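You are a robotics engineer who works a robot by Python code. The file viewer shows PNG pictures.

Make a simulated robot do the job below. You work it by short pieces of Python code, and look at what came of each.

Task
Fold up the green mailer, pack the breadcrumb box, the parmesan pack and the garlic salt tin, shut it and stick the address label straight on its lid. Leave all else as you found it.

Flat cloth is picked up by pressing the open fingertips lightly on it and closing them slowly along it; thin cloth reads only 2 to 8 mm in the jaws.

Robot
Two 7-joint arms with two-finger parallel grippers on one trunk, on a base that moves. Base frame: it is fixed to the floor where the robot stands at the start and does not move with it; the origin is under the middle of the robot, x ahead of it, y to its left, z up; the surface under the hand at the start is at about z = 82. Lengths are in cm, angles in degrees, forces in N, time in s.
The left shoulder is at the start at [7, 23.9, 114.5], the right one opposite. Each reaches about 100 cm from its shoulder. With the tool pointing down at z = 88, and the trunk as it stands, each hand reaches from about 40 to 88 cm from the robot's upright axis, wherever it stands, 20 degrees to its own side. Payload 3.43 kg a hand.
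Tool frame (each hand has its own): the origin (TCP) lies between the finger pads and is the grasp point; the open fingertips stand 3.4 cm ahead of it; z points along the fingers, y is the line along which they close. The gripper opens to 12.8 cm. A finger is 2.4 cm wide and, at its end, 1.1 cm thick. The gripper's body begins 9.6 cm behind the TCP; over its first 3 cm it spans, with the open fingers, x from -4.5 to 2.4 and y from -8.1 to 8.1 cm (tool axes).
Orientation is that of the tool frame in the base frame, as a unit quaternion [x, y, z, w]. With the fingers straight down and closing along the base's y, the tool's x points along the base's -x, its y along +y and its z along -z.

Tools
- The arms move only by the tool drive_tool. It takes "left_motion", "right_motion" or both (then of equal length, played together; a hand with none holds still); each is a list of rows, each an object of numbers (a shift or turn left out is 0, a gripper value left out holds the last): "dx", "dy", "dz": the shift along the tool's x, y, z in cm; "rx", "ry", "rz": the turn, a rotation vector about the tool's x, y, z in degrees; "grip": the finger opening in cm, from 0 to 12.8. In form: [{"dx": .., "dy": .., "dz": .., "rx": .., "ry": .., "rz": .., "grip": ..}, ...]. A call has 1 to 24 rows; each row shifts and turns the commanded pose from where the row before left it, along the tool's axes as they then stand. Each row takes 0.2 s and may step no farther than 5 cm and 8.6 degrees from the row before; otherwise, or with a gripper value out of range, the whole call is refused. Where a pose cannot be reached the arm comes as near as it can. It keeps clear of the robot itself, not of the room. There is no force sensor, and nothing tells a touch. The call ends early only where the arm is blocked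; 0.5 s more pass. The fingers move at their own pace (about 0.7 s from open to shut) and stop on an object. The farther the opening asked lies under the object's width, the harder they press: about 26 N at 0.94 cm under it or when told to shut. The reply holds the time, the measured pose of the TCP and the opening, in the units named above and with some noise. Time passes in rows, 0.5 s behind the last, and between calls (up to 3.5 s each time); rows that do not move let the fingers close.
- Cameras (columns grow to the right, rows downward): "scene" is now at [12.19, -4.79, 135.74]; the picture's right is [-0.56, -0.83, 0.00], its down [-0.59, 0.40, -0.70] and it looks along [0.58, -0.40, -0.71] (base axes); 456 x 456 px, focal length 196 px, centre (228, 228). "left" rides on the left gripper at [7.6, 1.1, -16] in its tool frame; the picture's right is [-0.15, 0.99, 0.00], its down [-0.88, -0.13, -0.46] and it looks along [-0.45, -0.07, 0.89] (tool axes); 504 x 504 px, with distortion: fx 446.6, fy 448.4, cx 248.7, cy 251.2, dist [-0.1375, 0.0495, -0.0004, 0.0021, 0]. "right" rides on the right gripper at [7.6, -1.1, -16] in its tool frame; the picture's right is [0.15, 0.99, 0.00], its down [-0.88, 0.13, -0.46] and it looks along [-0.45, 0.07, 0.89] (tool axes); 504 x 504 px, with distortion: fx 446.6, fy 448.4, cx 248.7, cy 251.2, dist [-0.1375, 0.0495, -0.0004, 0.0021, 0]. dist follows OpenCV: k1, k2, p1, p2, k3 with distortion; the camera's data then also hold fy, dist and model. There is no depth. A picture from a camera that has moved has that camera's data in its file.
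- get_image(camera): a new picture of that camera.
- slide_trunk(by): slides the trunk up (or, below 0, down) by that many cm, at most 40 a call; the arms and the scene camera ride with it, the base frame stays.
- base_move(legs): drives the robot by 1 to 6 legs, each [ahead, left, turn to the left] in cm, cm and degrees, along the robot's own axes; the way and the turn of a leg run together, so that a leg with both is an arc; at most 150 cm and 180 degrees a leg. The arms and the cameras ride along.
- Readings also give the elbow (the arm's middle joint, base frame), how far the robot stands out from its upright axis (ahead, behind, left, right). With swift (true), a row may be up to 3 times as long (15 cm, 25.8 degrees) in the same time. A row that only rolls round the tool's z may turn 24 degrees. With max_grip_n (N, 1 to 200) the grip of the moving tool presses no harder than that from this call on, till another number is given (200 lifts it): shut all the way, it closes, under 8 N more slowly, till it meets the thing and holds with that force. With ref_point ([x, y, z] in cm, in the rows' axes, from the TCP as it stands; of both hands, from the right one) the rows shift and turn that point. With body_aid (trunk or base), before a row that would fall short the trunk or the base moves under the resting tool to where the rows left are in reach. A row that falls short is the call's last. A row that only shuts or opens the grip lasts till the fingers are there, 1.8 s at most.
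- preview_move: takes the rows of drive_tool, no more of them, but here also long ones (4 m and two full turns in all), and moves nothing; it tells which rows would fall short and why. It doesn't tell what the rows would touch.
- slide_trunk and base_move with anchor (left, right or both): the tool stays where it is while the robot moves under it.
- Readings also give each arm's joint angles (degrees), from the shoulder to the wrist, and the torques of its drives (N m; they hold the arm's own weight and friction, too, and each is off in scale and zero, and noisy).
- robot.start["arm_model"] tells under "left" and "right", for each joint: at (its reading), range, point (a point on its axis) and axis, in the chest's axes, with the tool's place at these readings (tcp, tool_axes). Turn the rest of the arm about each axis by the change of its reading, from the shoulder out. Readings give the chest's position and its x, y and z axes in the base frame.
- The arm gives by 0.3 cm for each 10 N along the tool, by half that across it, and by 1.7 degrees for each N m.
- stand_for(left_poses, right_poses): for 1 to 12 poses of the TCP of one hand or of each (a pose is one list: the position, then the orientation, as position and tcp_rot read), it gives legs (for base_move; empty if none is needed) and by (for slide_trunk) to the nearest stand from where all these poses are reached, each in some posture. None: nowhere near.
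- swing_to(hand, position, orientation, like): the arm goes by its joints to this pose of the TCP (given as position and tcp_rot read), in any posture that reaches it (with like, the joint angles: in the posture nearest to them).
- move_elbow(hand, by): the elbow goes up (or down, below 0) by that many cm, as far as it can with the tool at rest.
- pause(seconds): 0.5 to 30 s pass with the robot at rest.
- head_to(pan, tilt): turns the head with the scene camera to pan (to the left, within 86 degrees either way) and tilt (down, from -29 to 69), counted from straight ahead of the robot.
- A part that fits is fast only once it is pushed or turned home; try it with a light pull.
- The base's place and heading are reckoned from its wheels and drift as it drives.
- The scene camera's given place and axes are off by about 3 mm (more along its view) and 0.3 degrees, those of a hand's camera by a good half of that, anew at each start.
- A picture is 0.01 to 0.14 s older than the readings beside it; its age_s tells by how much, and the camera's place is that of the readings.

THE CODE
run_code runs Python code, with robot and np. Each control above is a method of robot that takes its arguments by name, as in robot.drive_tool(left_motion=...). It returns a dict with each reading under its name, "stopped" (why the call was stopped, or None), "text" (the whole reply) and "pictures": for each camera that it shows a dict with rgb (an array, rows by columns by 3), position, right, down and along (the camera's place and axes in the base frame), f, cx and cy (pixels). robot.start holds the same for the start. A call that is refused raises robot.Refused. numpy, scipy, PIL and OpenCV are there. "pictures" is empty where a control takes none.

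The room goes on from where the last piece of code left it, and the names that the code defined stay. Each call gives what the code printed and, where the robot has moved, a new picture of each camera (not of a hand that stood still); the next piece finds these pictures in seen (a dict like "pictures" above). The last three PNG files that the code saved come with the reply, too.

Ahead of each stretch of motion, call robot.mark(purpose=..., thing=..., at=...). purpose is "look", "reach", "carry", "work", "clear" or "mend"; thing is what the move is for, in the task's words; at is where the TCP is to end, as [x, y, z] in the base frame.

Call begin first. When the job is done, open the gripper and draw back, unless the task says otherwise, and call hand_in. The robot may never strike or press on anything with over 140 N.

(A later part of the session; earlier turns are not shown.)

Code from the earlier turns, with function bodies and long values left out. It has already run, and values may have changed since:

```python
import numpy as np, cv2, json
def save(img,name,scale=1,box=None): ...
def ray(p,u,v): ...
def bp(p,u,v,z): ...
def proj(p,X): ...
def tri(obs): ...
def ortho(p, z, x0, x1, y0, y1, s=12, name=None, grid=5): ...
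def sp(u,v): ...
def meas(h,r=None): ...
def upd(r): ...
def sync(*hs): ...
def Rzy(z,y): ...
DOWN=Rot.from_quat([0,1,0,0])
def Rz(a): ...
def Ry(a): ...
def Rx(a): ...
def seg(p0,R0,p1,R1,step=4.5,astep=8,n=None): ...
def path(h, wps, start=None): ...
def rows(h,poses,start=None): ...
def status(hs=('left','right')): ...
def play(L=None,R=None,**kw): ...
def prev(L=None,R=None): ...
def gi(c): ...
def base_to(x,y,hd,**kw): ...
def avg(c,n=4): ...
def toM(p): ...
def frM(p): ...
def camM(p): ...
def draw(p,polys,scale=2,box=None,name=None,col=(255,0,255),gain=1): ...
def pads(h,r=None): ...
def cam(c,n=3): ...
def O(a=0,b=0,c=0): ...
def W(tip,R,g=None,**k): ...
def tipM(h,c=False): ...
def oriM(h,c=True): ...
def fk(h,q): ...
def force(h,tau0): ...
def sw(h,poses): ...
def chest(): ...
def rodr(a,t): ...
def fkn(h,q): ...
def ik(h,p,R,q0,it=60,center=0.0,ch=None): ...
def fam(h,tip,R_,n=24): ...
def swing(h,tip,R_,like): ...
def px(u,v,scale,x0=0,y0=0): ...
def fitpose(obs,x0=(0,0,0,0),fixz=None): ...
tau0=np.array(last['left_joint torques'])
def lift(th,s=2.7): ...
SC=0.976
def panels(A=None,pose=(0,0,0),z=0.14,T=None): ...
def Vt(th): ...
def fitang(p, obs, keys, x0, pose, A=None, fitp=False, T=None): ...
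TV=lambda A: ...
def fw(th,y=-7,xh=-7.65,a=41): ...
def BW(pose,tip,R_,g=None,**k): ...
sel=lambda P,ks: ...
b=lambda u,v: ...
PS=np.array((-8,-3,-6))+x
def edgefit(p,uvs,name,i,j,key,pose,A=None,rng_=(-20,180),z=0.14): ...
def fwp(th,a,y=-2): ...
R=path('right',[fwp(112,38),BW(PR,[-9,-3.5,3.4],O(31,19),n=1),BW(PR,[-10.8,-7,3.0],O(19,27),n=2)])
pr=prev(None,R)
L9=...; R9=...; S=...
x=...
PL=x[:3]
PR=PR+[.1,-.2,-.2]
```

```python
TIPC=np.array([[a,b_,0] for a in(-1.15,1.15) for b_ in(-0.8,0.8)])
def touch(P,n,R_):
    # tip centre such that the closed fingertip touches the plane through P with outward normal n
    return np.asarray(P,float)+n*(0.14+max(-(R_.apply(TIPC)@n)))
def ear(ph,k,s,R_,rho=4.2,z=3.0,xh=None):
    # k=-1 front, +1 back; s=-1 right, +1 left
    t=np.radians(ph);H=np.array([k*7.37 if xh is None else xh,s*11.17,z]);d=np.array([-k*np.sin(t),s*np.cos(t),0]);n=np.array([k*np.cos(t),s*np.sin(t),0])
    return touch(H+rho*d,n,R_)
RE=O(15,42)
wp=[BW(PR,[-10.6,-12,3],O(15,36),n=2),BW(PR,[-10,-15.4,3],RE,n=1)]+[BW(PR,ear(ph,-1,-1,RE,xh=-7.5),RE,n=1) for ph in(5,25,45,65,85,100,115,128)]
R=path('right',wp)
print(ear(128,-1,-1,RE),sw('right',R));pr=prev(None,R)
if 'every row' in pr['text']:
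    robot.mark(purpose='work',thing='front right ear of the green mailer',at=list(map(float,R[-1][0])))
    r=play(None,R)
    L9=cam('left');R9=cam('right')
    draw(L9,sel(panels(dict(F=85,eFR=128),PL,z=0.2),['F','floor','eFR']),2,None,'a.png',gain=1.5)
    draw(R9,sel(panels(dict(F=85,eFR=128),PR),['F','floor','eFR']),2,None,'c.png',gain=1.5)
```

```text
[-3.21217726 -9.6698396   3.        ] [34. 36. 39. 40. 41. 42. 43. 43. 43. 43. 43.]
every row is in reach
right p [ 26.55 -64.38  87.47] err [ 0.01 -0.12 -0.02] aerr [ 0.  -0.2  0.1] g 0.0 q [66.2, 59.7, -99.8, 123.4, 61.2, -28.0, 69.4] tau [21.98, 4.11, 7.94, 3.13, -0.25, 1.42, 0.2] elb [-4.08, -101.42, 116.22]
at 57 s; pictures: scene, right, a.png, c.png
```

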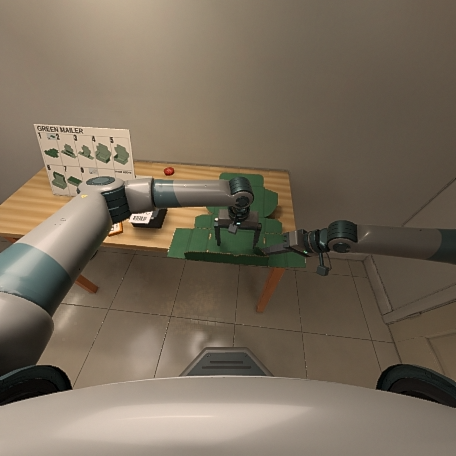

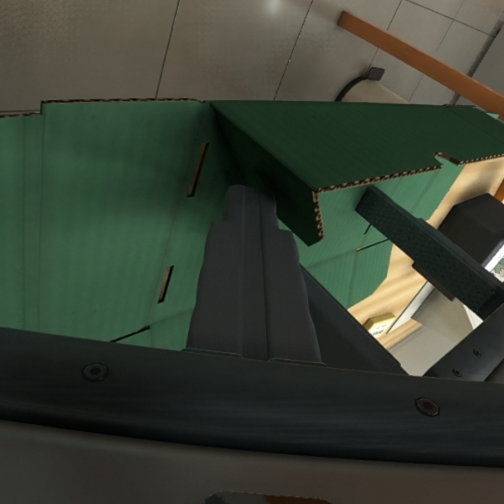

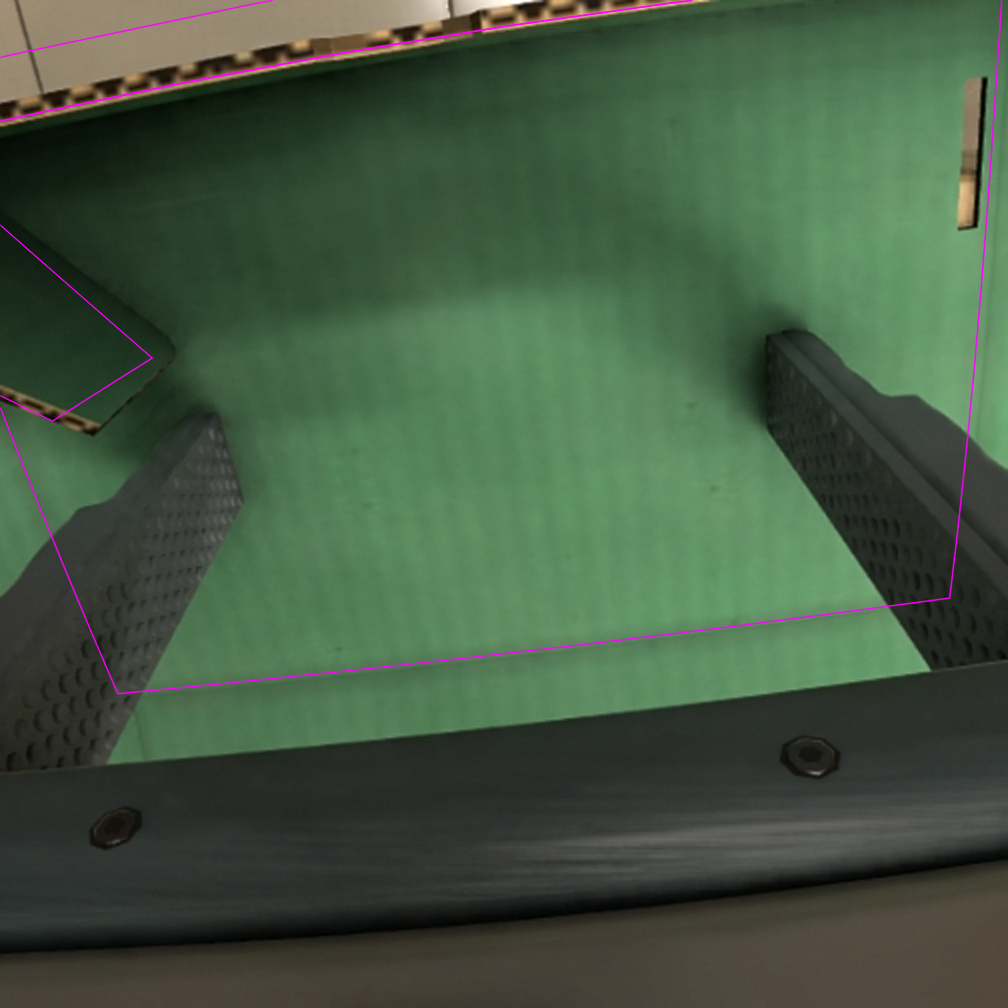

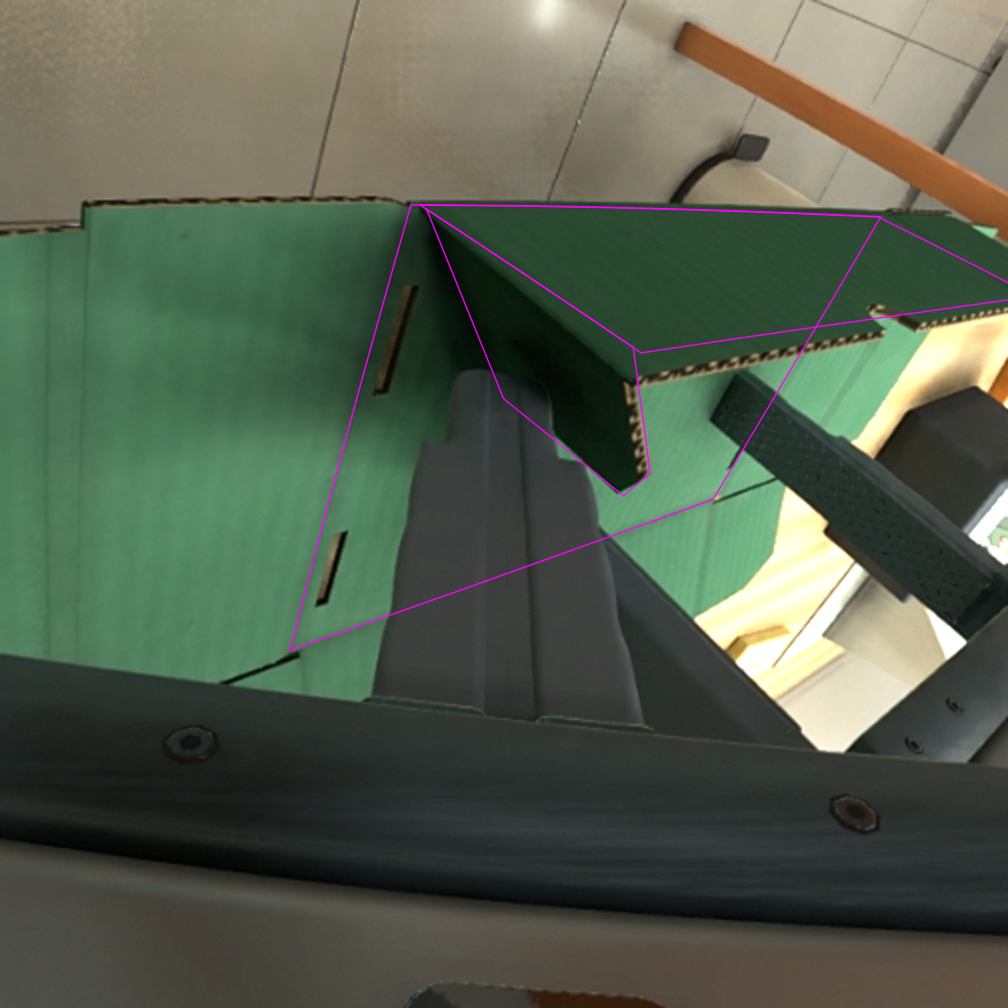

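```python
cL=Rz(-PL[2]).apply(tipM('left',True)-[PL[0],PL[1],0]);print(cL)
def holdpose(a): 
    c=np.array([cL[0]-1.15,cL[1],cL[2]]);return c+1.15*np.array([np.cos(np.radians(a)),0,np.sin(np.radians(a))])
dy=oriM('left')*DOWN.inv();yawL=dy.as_rotvec()[2]*180/np.pi-PL[2];print(yawL)
L=path('left',[dict(n=3)]+[BW(PL,holdpose(a),Rz(yawL)*O(a),n=1) for a in(5,10,15,20,25,30,35,40)])
RL=O(12,58)
R=path('right',[BW(PR,[-2.8,-13.5,3.4],RE,n=1),BW(PR,[-1,-17.5,4],O(15,45),n=1),BW(PR,[4,-20.5,4.6],O(15,48),n=2),BW(PR,[17,-20.5,4],O(13,56),n=3),BW(PR,[21.5,-18.5,2.2],RL,n=2),BW(PR,[22,-13.3,1.8],RL,n=2)])
print(sw('right',R),sw('left',L));pr=prev(L,R)
if 'every row' in pr['text']:
    robot.mark(purpose='reach',thing='lid and back wall of the green mailer',at=list(map(float,R[-1][0])))
    r=play(L,R);print(force('left',tau0))
    L9=cam('left');R9=cam('right');S=cam('scene')
    draw(S,panels(dict(B=22,F=85,eFR=85),PS).values(),6,(140,140,310,300),'b.png')
    draw(R9,sel(panels(dict(B=22),PR),['B','lid','fR','T','eBR']),2,None,'c.png',gain=1.5)
```

```text
[ 0.60703607  0.20612336 -0.85      ]
0.1263333664407451
[44. 47. 50. 53. 57. 62. 67. 69. 72. 72. 71.] [58. 58. 58. 56. 55. 53. 51. 50. 48. 48. 47.]
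every row is in reach
left p [ 32.62 -53.87  85.45] err [-0.03 -0.06  0.91] aerr [-0.6 -1.3  0.4] g 12.51 q [68.1, 11.7, -107.2, 117.8, 21.0, -94.8, 107.5] tau [8.56, 0.15, 2.05, 1.74, 3.17, 1.79, -0.02] elb [35.22, -19.82, 109.48]
right p [ 49.13 -77.16  85.45] err [ 0.04 -0.02 -0.16] aerr [ 0.1 -0.  -0.2] g 0.0 q [60.4, 38.2, -77.6, 55.0, 138.9, -55.5, -16.0] tau [33.32, 5.42, 7.58, 0.91, 0.46, 0.39, 0.15] elb [7.37, -92.97, 109.45]
[ -2.7  -3.  -20.3]
at 60 s; pictures: scene, right, left, b.png, c.png
```

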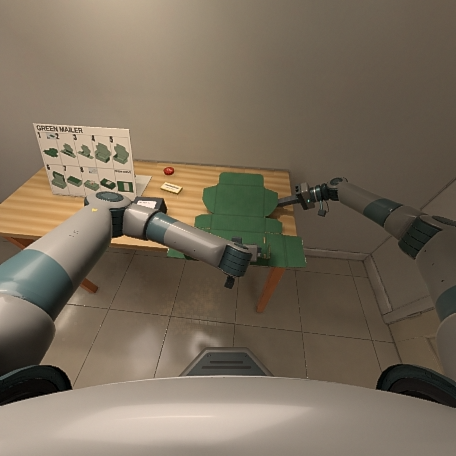

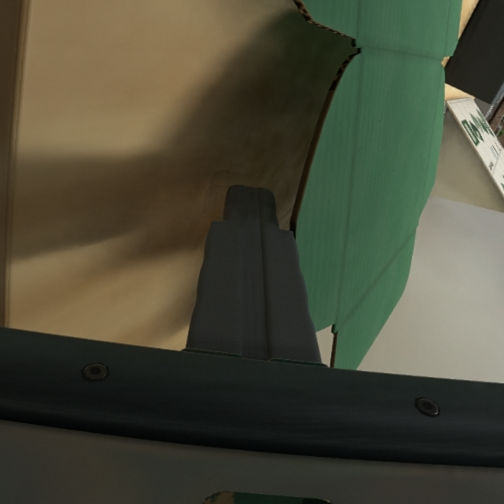

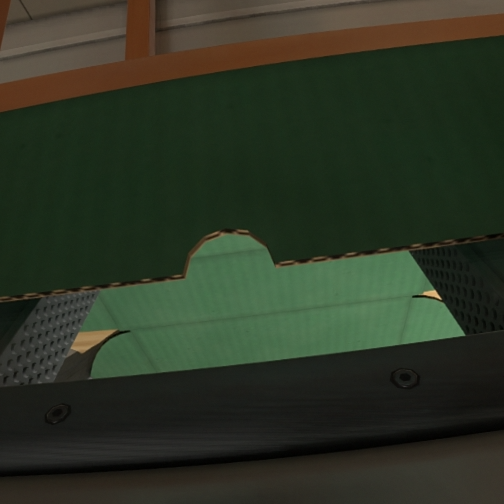

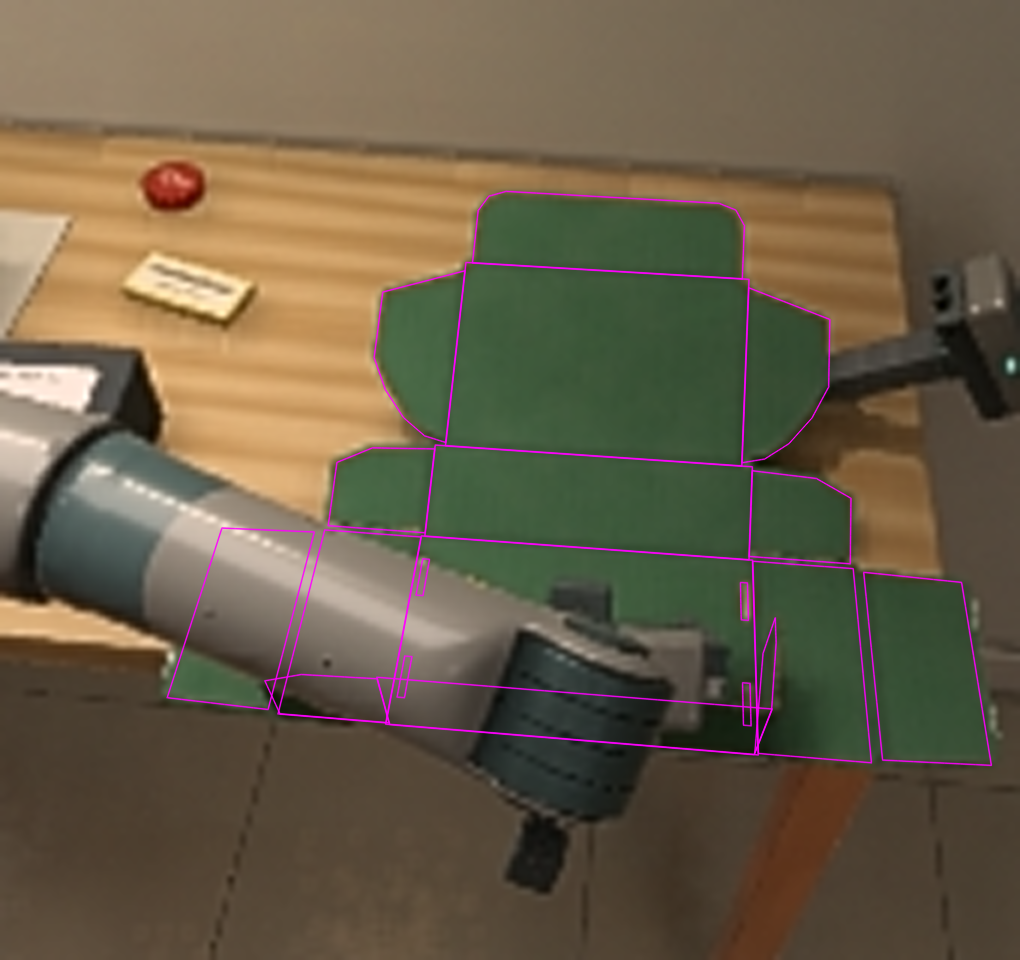

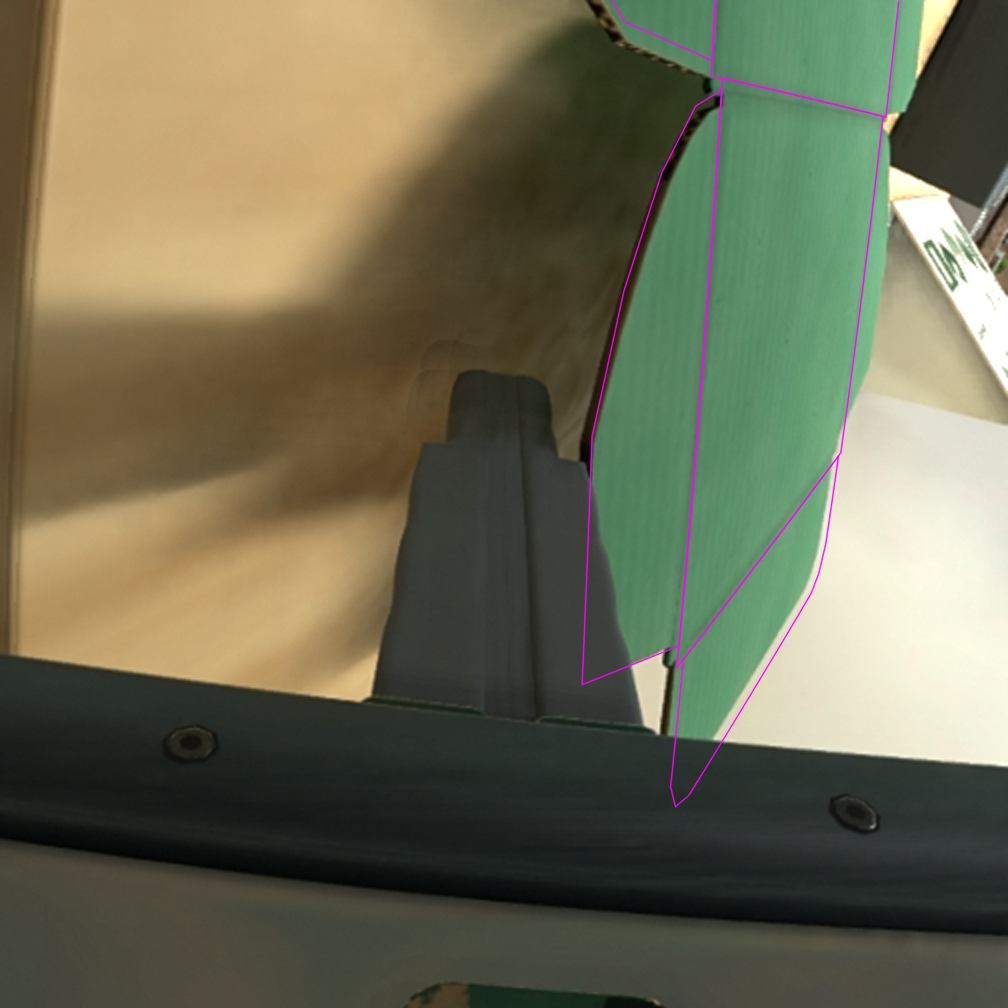

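```python
def fingerpts(g=0):
    P=[]
    for z in np.r_[0,np.arange(0.6,13.1,0.4)]:
        t=0.75 if z==0 else 1.0 if z<4.3 else 1.65
        for s in(-1,1):
            for a in(-1.17,1.17):
                P+=[[a,s*(g/2+t),-z],[a,s*g/2,-z]]
    return np.array(P)
def bodypts(g=0):
    w=max(6.5,g/2+1.7);P=[[a,y,-z] for a in(-4.5,-2,0,2.4) for y in np.linspace(-w,w,9) for z in(13,16,19)]
    P+=[[8.2+a,y,-20.7+z] for a in(-1.9,1.9) for y in(-2.8,0,2.8) for z in(-1.9,1.9)]
    P+=[[4.3*np.cos(t),4.3*np.sin(t),-z] for t in np.arange(0,6.28,0.52) for z in(21,24,27,30)]
    return np.array(P)
def back(th,s,y,R_):
    t=np.radians(th);er=np.array([np.cos(t),0,np.sin(t)]);n=np.array([np.sin(t),0,-np.cos(t)]);P=np.array([7.37,y,0.14])+s*er
    Q=R_.apply(np.r_[fingerpts(),bodypts()]);ss=s+Q@er;m=(Q[:,1]+y>np.where(ss<6.6,-18,-16.35))&(ss<21.5)
    return P+n*(0.14+max(-(Q[m]@n)))
seq=[(24,14.5,-13.3,12),(32,14.5,-13,11),(41,14.5,-12.5,10),(50,14.3,-12,8),(59,14,-11,6),(68,13.3,-10,4),(77,12.2,-9.3,2),(85,10.5,-8.8,0),(92,8,-8.5,0),(99,5.8,-8.5,2),(109,4.8,-8.5,5),(120,4.5,-8.5,8),(131,4.3,-8.5,10),(141,4.2,-8.5,10)]
wp=[BW(PR,back(th,s,y,O(a,58)),O(a,58),n=1) for th,s,y,a in seq]
print([back(th,s,y,O(a,58)).round(1).tolist() for th,s,y,a in seq])
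R=path('right',wp);print(sw('right',R));pr=prev(None,R)
```

```text
[[22.3, -13.3, 2.3], [21.9, -13.0, 4.3], [21.2, -12.5, 6.3], [19.8, -12.0, 8.4], [18.1, -11.0, 10.0], [15.8, -10.0, 11.1], [12.9, -9.3, 11.4], [10.2, -8.8, 10.4], [9.2, -8.5, 8.2], [7.8, -8.5, 6.1], [7.2, -8.5, 5.1], [6.4, -8.5, 4.8], [5.7, -8.5, 4.3], [5.0, -8.5, 3.9]]
[72. 71. 69. 68. 66. 64. 61. 59. 59. 58. 58. 56. 56. 55.]
every row is in reach
at 60 s; pictures: scene
```

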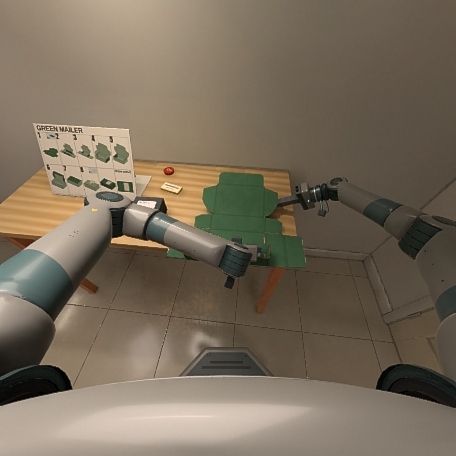

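```python
robot.mark(purpose='work',thing='back wall of the green mailer',at=list(map(float,R[-1][0])))
Rrest=R[12:];r=play(None,R[:12]);print(force('left',tau0));status(['left'])
R9=cam('right');S=cam('scene');A=dict(B=120,F=85,eFR=80)
draw(S,panels(A,PS).values(),6,(140,140,310,300),'b.png')
draw(R9,sel(panels(A,PR),['B','lid','fR','T','eBR','eFR']),2,None,'c.png',gain=1.5)
```

```text
right p [ 36.18 -67.2   88.78] err [-0.06  0.05  0.18] aerr [ 0.3 -0.2 -0.3] g 0.0 q [59.3, 53.7, -85.2, 97.5, 127.3, -33.0, 8.0] tau [21.57, 7.04, 5.1, 1.89, -0.5, -0.07, 0.14] elb [-1.47, -99.17, 112.29]
[ -5.4  -4.3 -20.2]
left p [ 32.75 -53.83  85.55] err [ 0.1  -0.02  1.01] aerr [-0.4 -1.2  1.4] g 12.51 q [67.9, 11.5, -106.8, 117.3, 21.4, -95.3, 107.8] tau [8.93, -1.29, 1.88, 2.89, 3.57, 2.37, -0.32] elb [35.16, -20.32, 109.85]
at 63 s; pictures: scene, right, b.png, c.png
```

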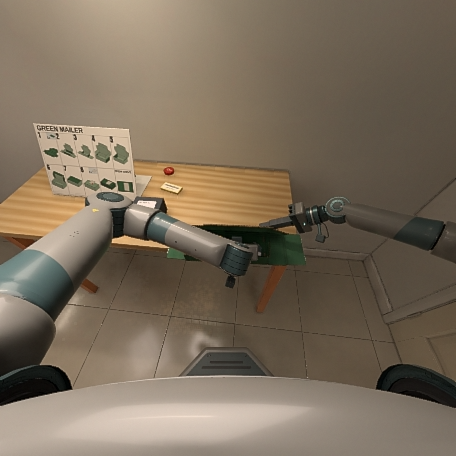

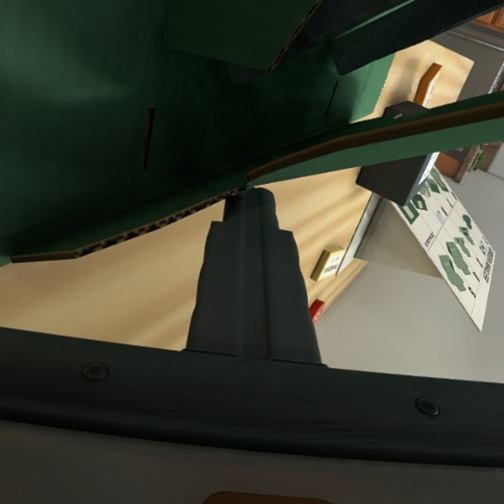

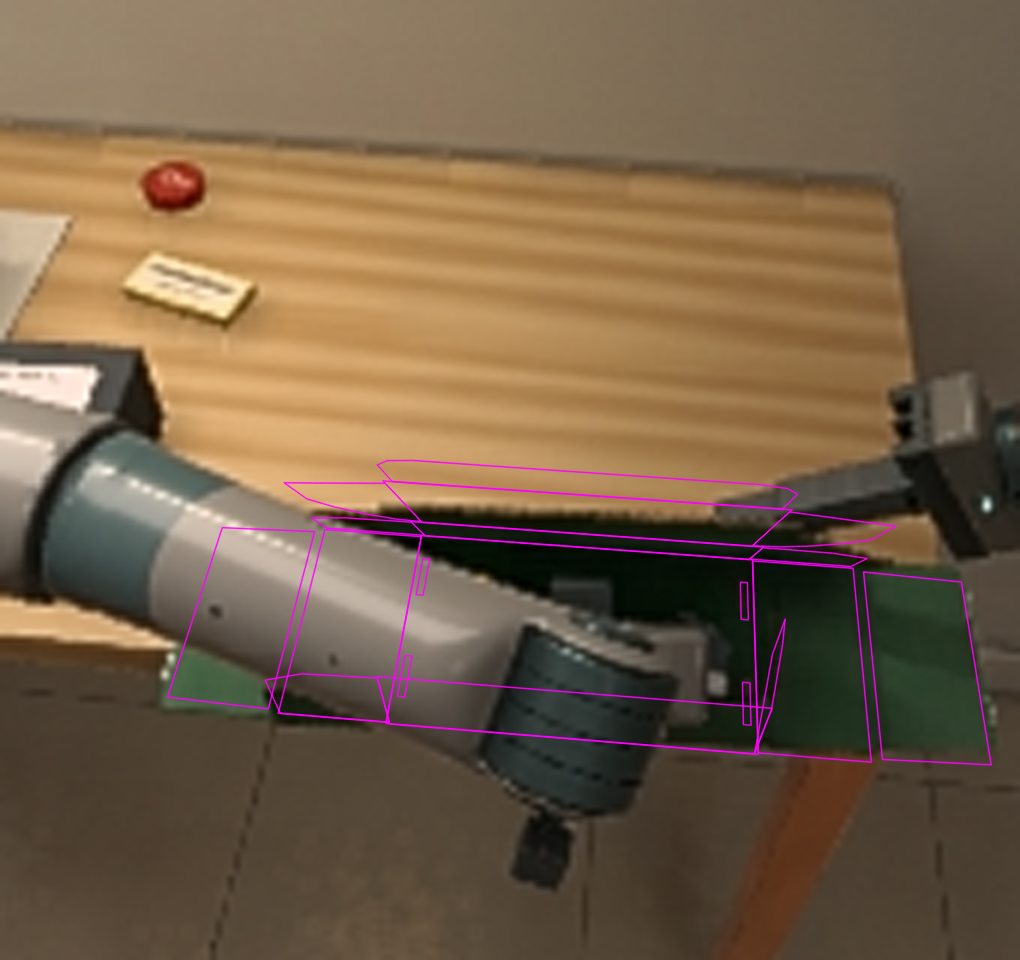

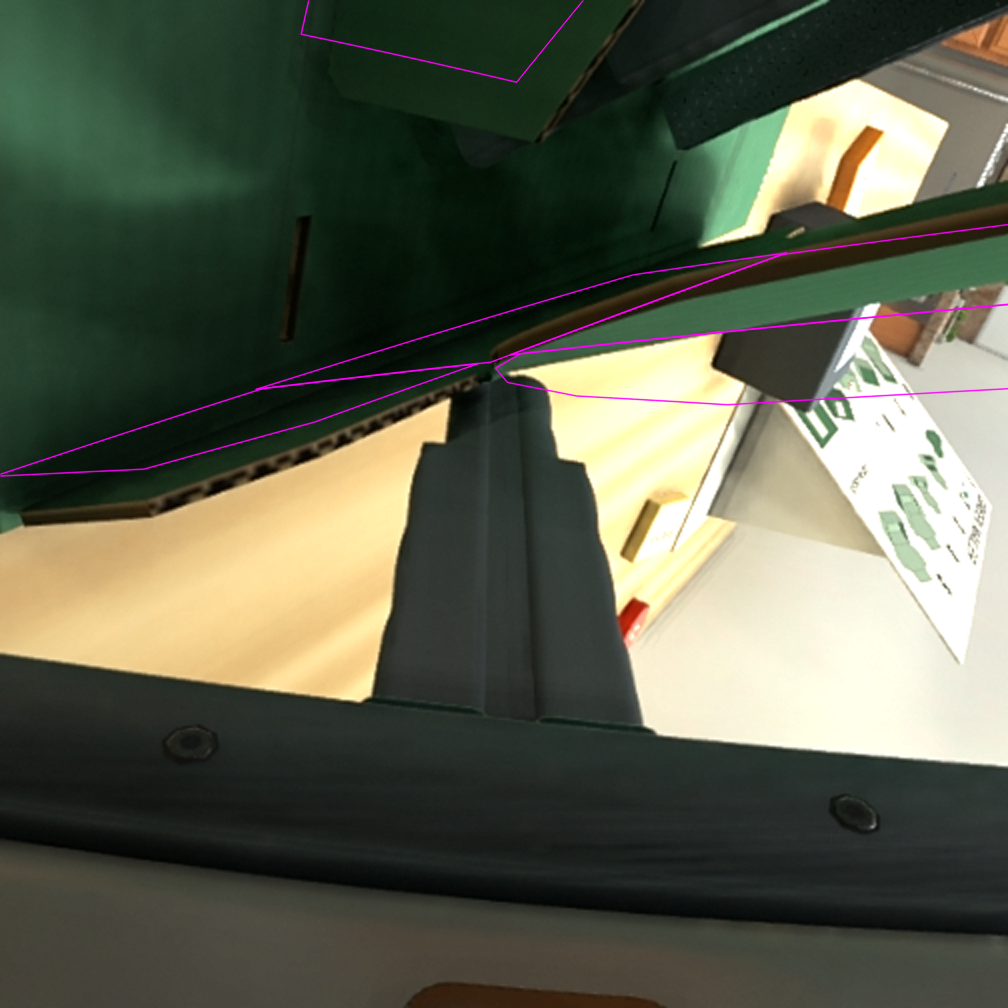

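```python
L9=cam('left')
x=fitpose([(R9,np.array(X)*SC,px(*uv,2)) for X,uv in[((2.45,-11.06,0),(305,216)),((5.55,-11.06,0),(287,341)),((2.45,11.06,0),(676,161)),((5.55,11.06,0),(654,229))]],x0=(-8,-4,-5,0))
draw(L9,sel(panels(A,PL,z=0.2),['F','floor','eFR','B']),2,None,'a.png',gain=2.5)
draw(R9,sel(panels(A,x[:3],z=x[3]),['B','floor','slot','eBR','eFR','oR']),2,None,'c.png',gain=3)
draw(S,[],8,(150,205,320,285),'b.png',gain=1.8)
```

```text
fit [-7.83 -4.05 -3.12  0.44] res [-0.2 -0.1  0.3  0.1  0.3 -0.6 -0.5  0.6]
at 63 s; pictures: a.png, c.png, b.png
```

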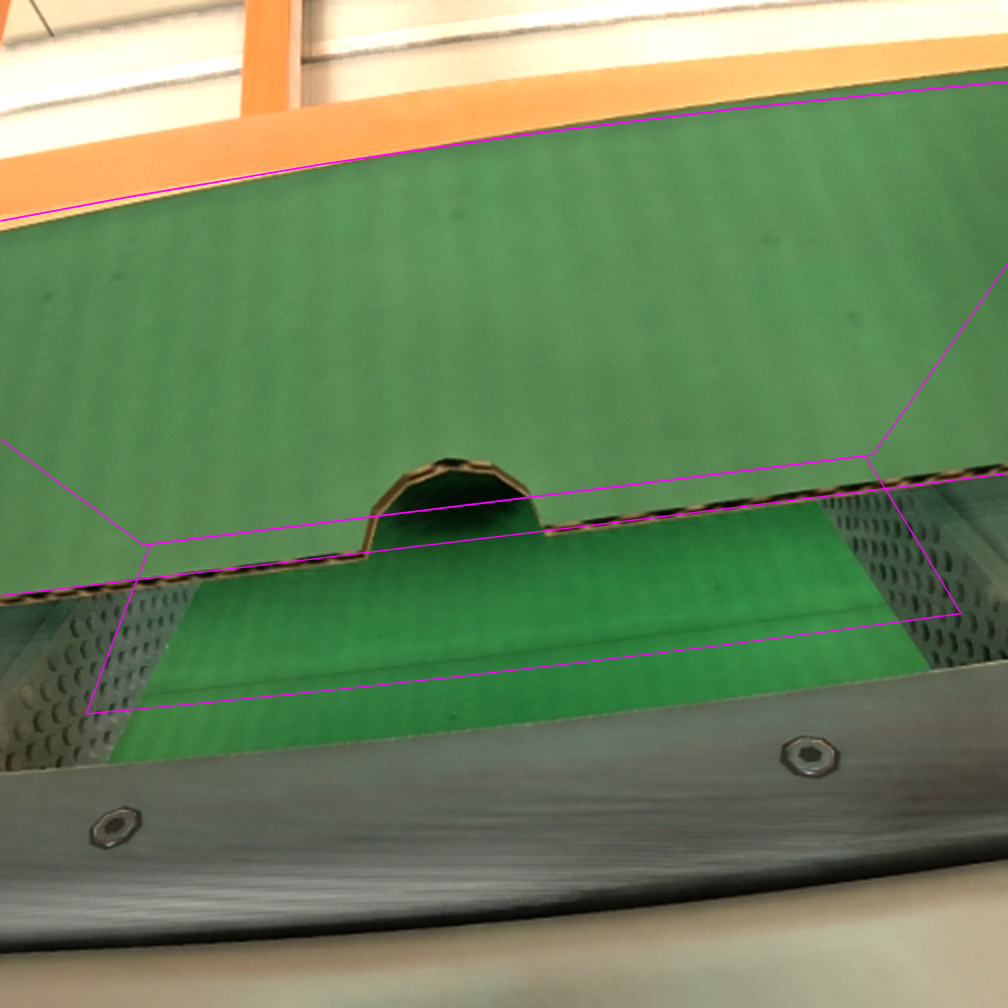

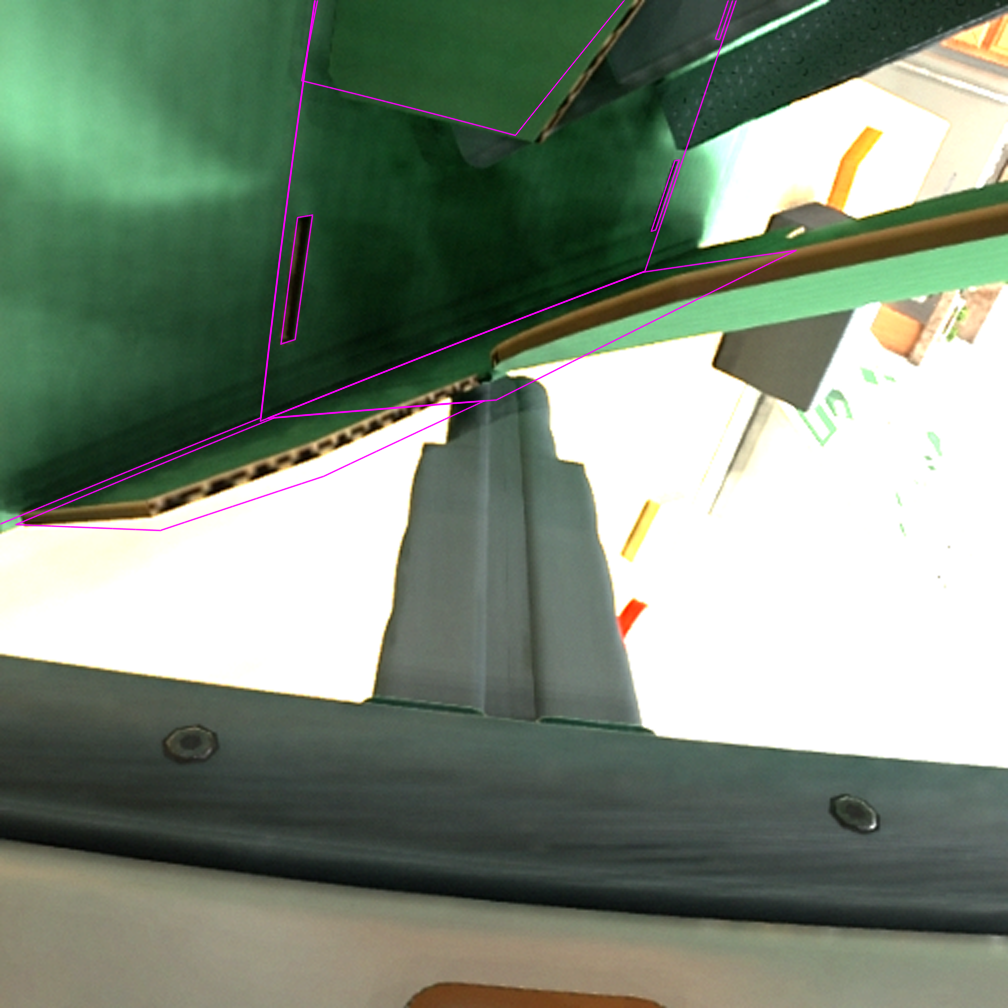

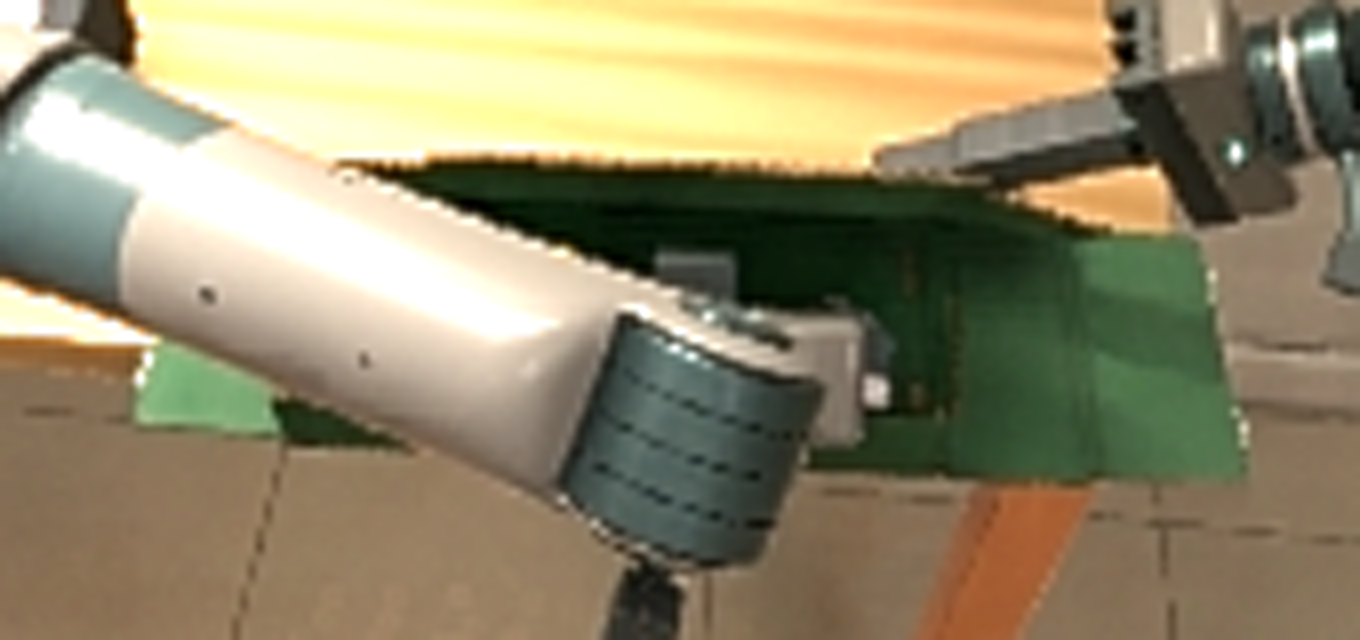

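```python
PR=x[:3].copy()
print(fitang(R9,[('B',1,px(494,374,2))],['B'],[128],PR))
def tipB(h,pose,c=False): return Rz(-pose[2]).apply(tipM(h,c)-[pose[0],pose[1],0])
print(tipB('right',PR),back(128,4.5,-8.5,O(8,58)),back(142,4.2,-8.5,O(10,58)))
```

```text
{'B': np.float64(122.7)}  res [-7.1  1.8]
[122.66009114]
[ 5.73668181 -8.61346908  4.96253032] [ 5.75889818 -8.5         4.59185127] [ 4.94387255 -8.5         3.8566293 ]
at 63 s; pictures: none, as the robot has not moved
```

```python
wp=[BW(PR,back(th,s,-8.5,O(a,58)),O(a,58),n=1) for th,s,a in[(133,4.4,9),(140,4.2,10),(145,4.2,10)]]
R=path('right',wp);r=play(None,R)
R9=cam('right');L9=cam('left');status(['left']);A=dict(B=140,lid=-12,F=85,eFR=85)
draw(R9,sel(panels(A,PR,z=0.3),['B','floor','slot','eBR','lid']),2,None,'c.png',gain=2)
draw(L9,sel(panels(A,PR+[0,-.1,0],z=0.2),['F','floor','B']),2,None,'a.png',gain=2.5)
```

```text
right p [ 35.44 -66.99  88.  ] err [ 0.1  -0.18  0.47] aerr [ 0.4 -0.1 -0.2] g 0.0 q [57.5, 53.5, -83.8, 97.2, 127.5, -34.1, 4.1] tau [15.4, 6.08, 0.6, 2.47, -1.01, -1.06, 0.11] elb [-1.82, -99.24, 111.58]
left p [ 32.74 -53.83  85.55] err [ 0.09 -0.02  1.01] aerr [-0.5 -1.3  1.4] g 12.51 q [67.9, 11.5, -106.8, 117.3, 21.3, -95.3, 107.9] tau [9.47, -2.19, 1.89, 3.42, 3.29, 2.31, -0.22] elb [35.16, -20.32, 109.85]
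at 64 s; pictures: scene, right, c.png, a.png
```

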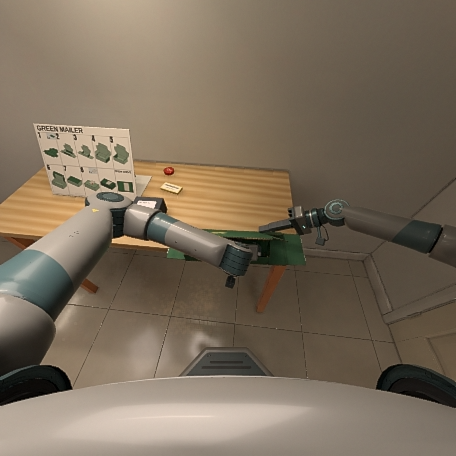

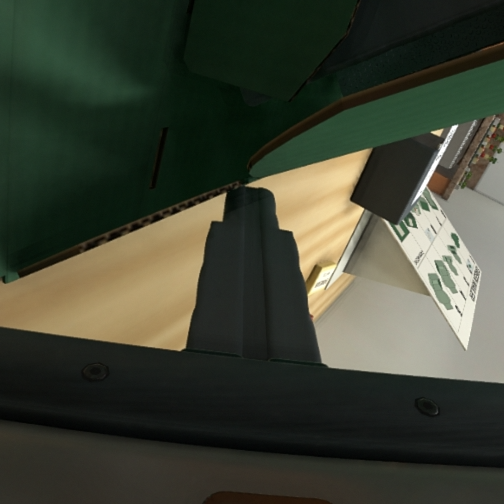

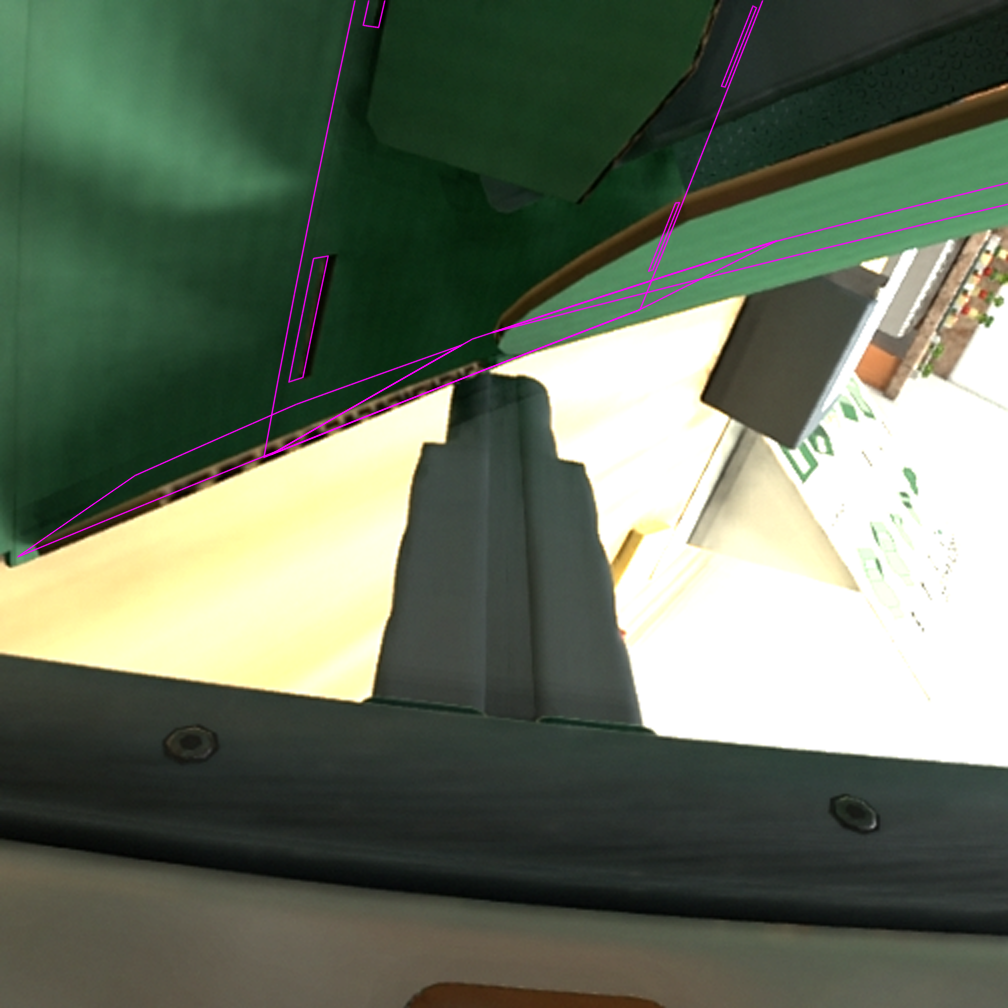

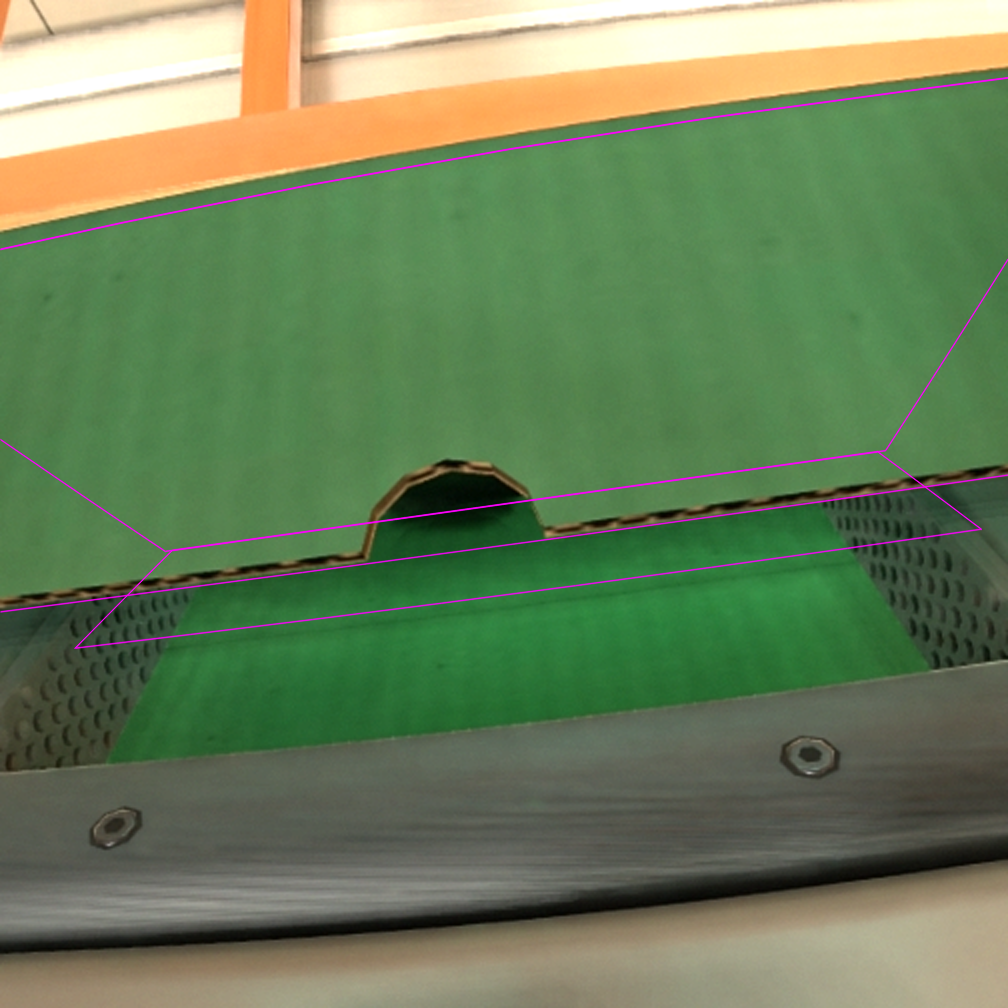

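```python
wp=[BW(PR,back(th,s,y,O(a,bb)),O(a,bb),n=1) for th,s,y,a,bb in[(128,4.4,-8.5,9,58),(110,4.5,-9,6,57),(92,4.3,-10.5,2,56),(76,3.8,-13,-1,54)]]+[BW(PR,[10.4,-15.4,3],O(-3,52),n=1)]
R=path('right',wp);pr=prev(None,R)
if 'every row' in pr['text']:
    robot.mark(purpose='reach',thing='back right ear of the green mailer',at=list(map(float,R[-1][0])))
    r=play(None,R);status(['left'])
    R9=cam('right');S=cam('scene');A=dict(B=85,F=85,eFR=85)
    draw(R9,sel(panels(A,PR,z=0.3),['B','floor','slot','eBR','lid','fR']),2,None,'c.png',gain=2)
    draw(S,panels(A,PR+[0,.8,0]).values(),6,(140,140,310,300),'b.png')
```

```text
every row is in reach
right p [ 39.09 -75.05  87.16] err [0.03 0.01 0.02] aerr [ 0.2  0.  -0. ] g 0.0 q [64.5, 49.1, -86.4, 77.3, 133.3, -54.4, 6.5] tau [31.08, 6.17, 8.53, 1.06, 0.39, 0.3, 0.29] elb [2.75, -98.06, 113.39]
left p [ 32.74 -53.83  85.55] err [ 0.09 -0.02  1.01] aerr [-0.4 -1.1  1.4] g 12.51 q [67.9, 11.5, -106.8, 117.4, 21.4, -95.3, 107.9] tau [9.26, -2.29, 1.86, 2.81, 3.44, 2.25, -0.32] elb [35.16, -20.32, 109.85]
at 65 s; pictures: scene, right, c.png, b.png
```

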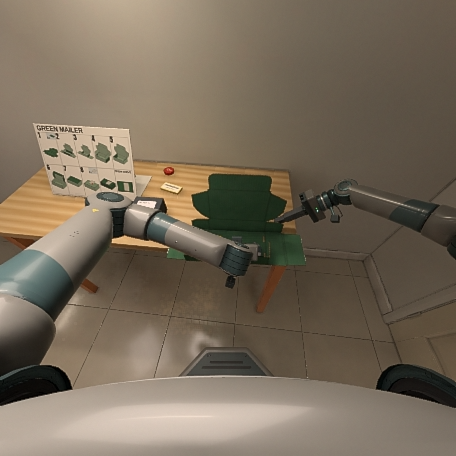

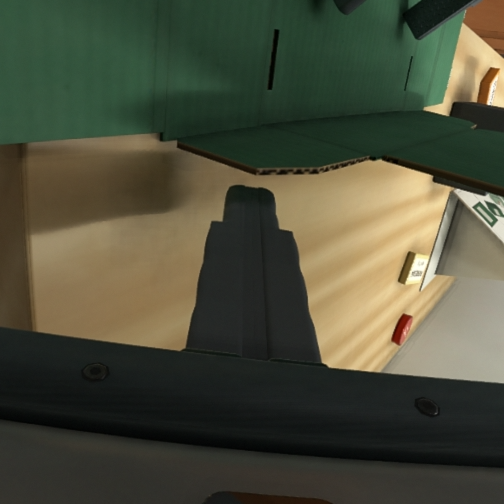

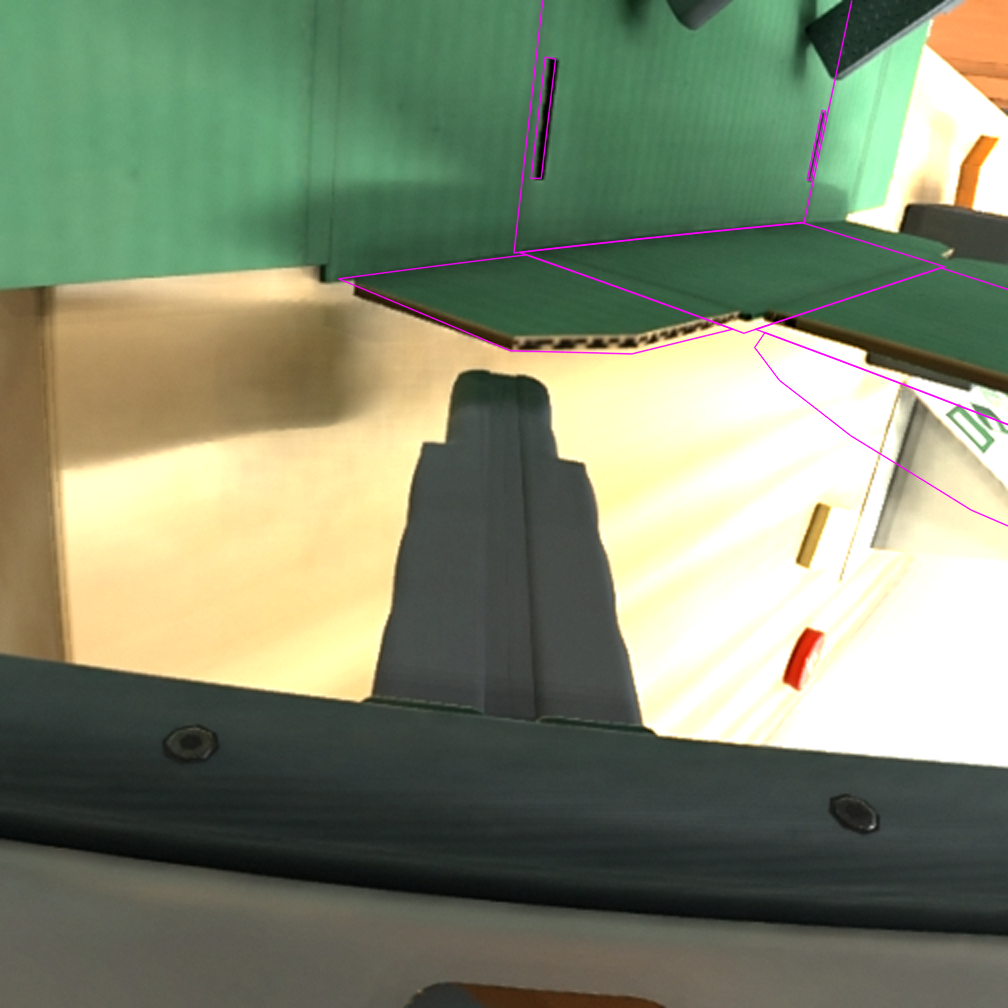

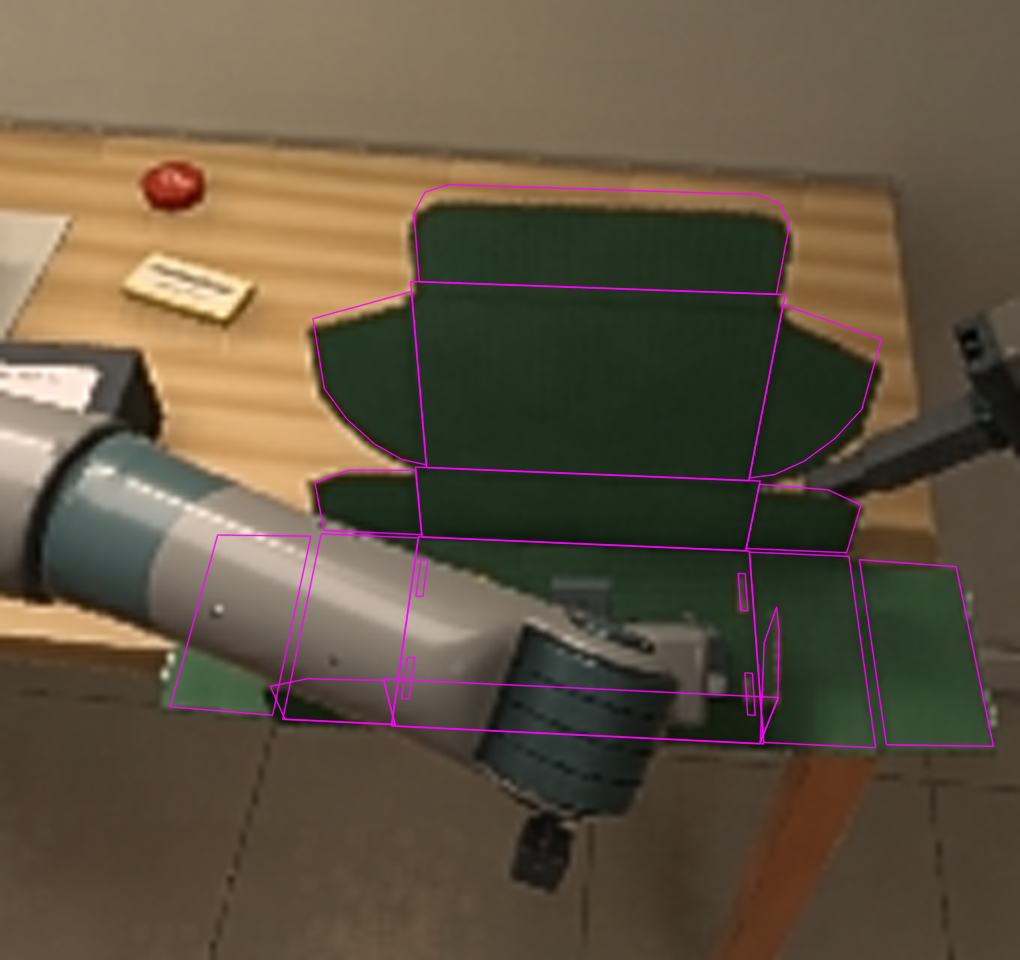

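```python
wp=[BW(PR,ear(ph,1,-1,O(a,51),xh=7.45),O(a,51),n=1) for ph,a in[(3,-3),(22,-1),(42,3),(62,8),(82,12),(98,15),(113,17),(127,18)]]
R=path('right',wp);pr=prev(None,R)
if 'every row' in pr['text']:
    robot.mark(purpose='work',thing='back right ear of the green mailer',at=list(map(float,R[-1][0])))
    r=play(None,R)
    R9=cam('right');A=dict(B=88,F=85,eFR=85,eBR=128,fR=15)
    draw(R9,sel(panels(A,PR,z=0.3),['B','floor','slot','eBR','eFR','fR']),2,None,'c.png',gain=2)
```

```text
every row is in reach
right p [ 33.4  -67.14  87.13] err [-0.13 -0.11  0.05] aerr [ 0.3  0.2 -0.3] g 0.0 q [63.6, 56.5, -94.9, 106.1, 109.2, -22.2, 16.7] tau [25.8, 4.26, 8.59, 2.83, 0.09, 1.06, 0.2] elb [-2.57, -100.87, 114.61]
at 67 s; pictures: scene, right, left, c.png
```

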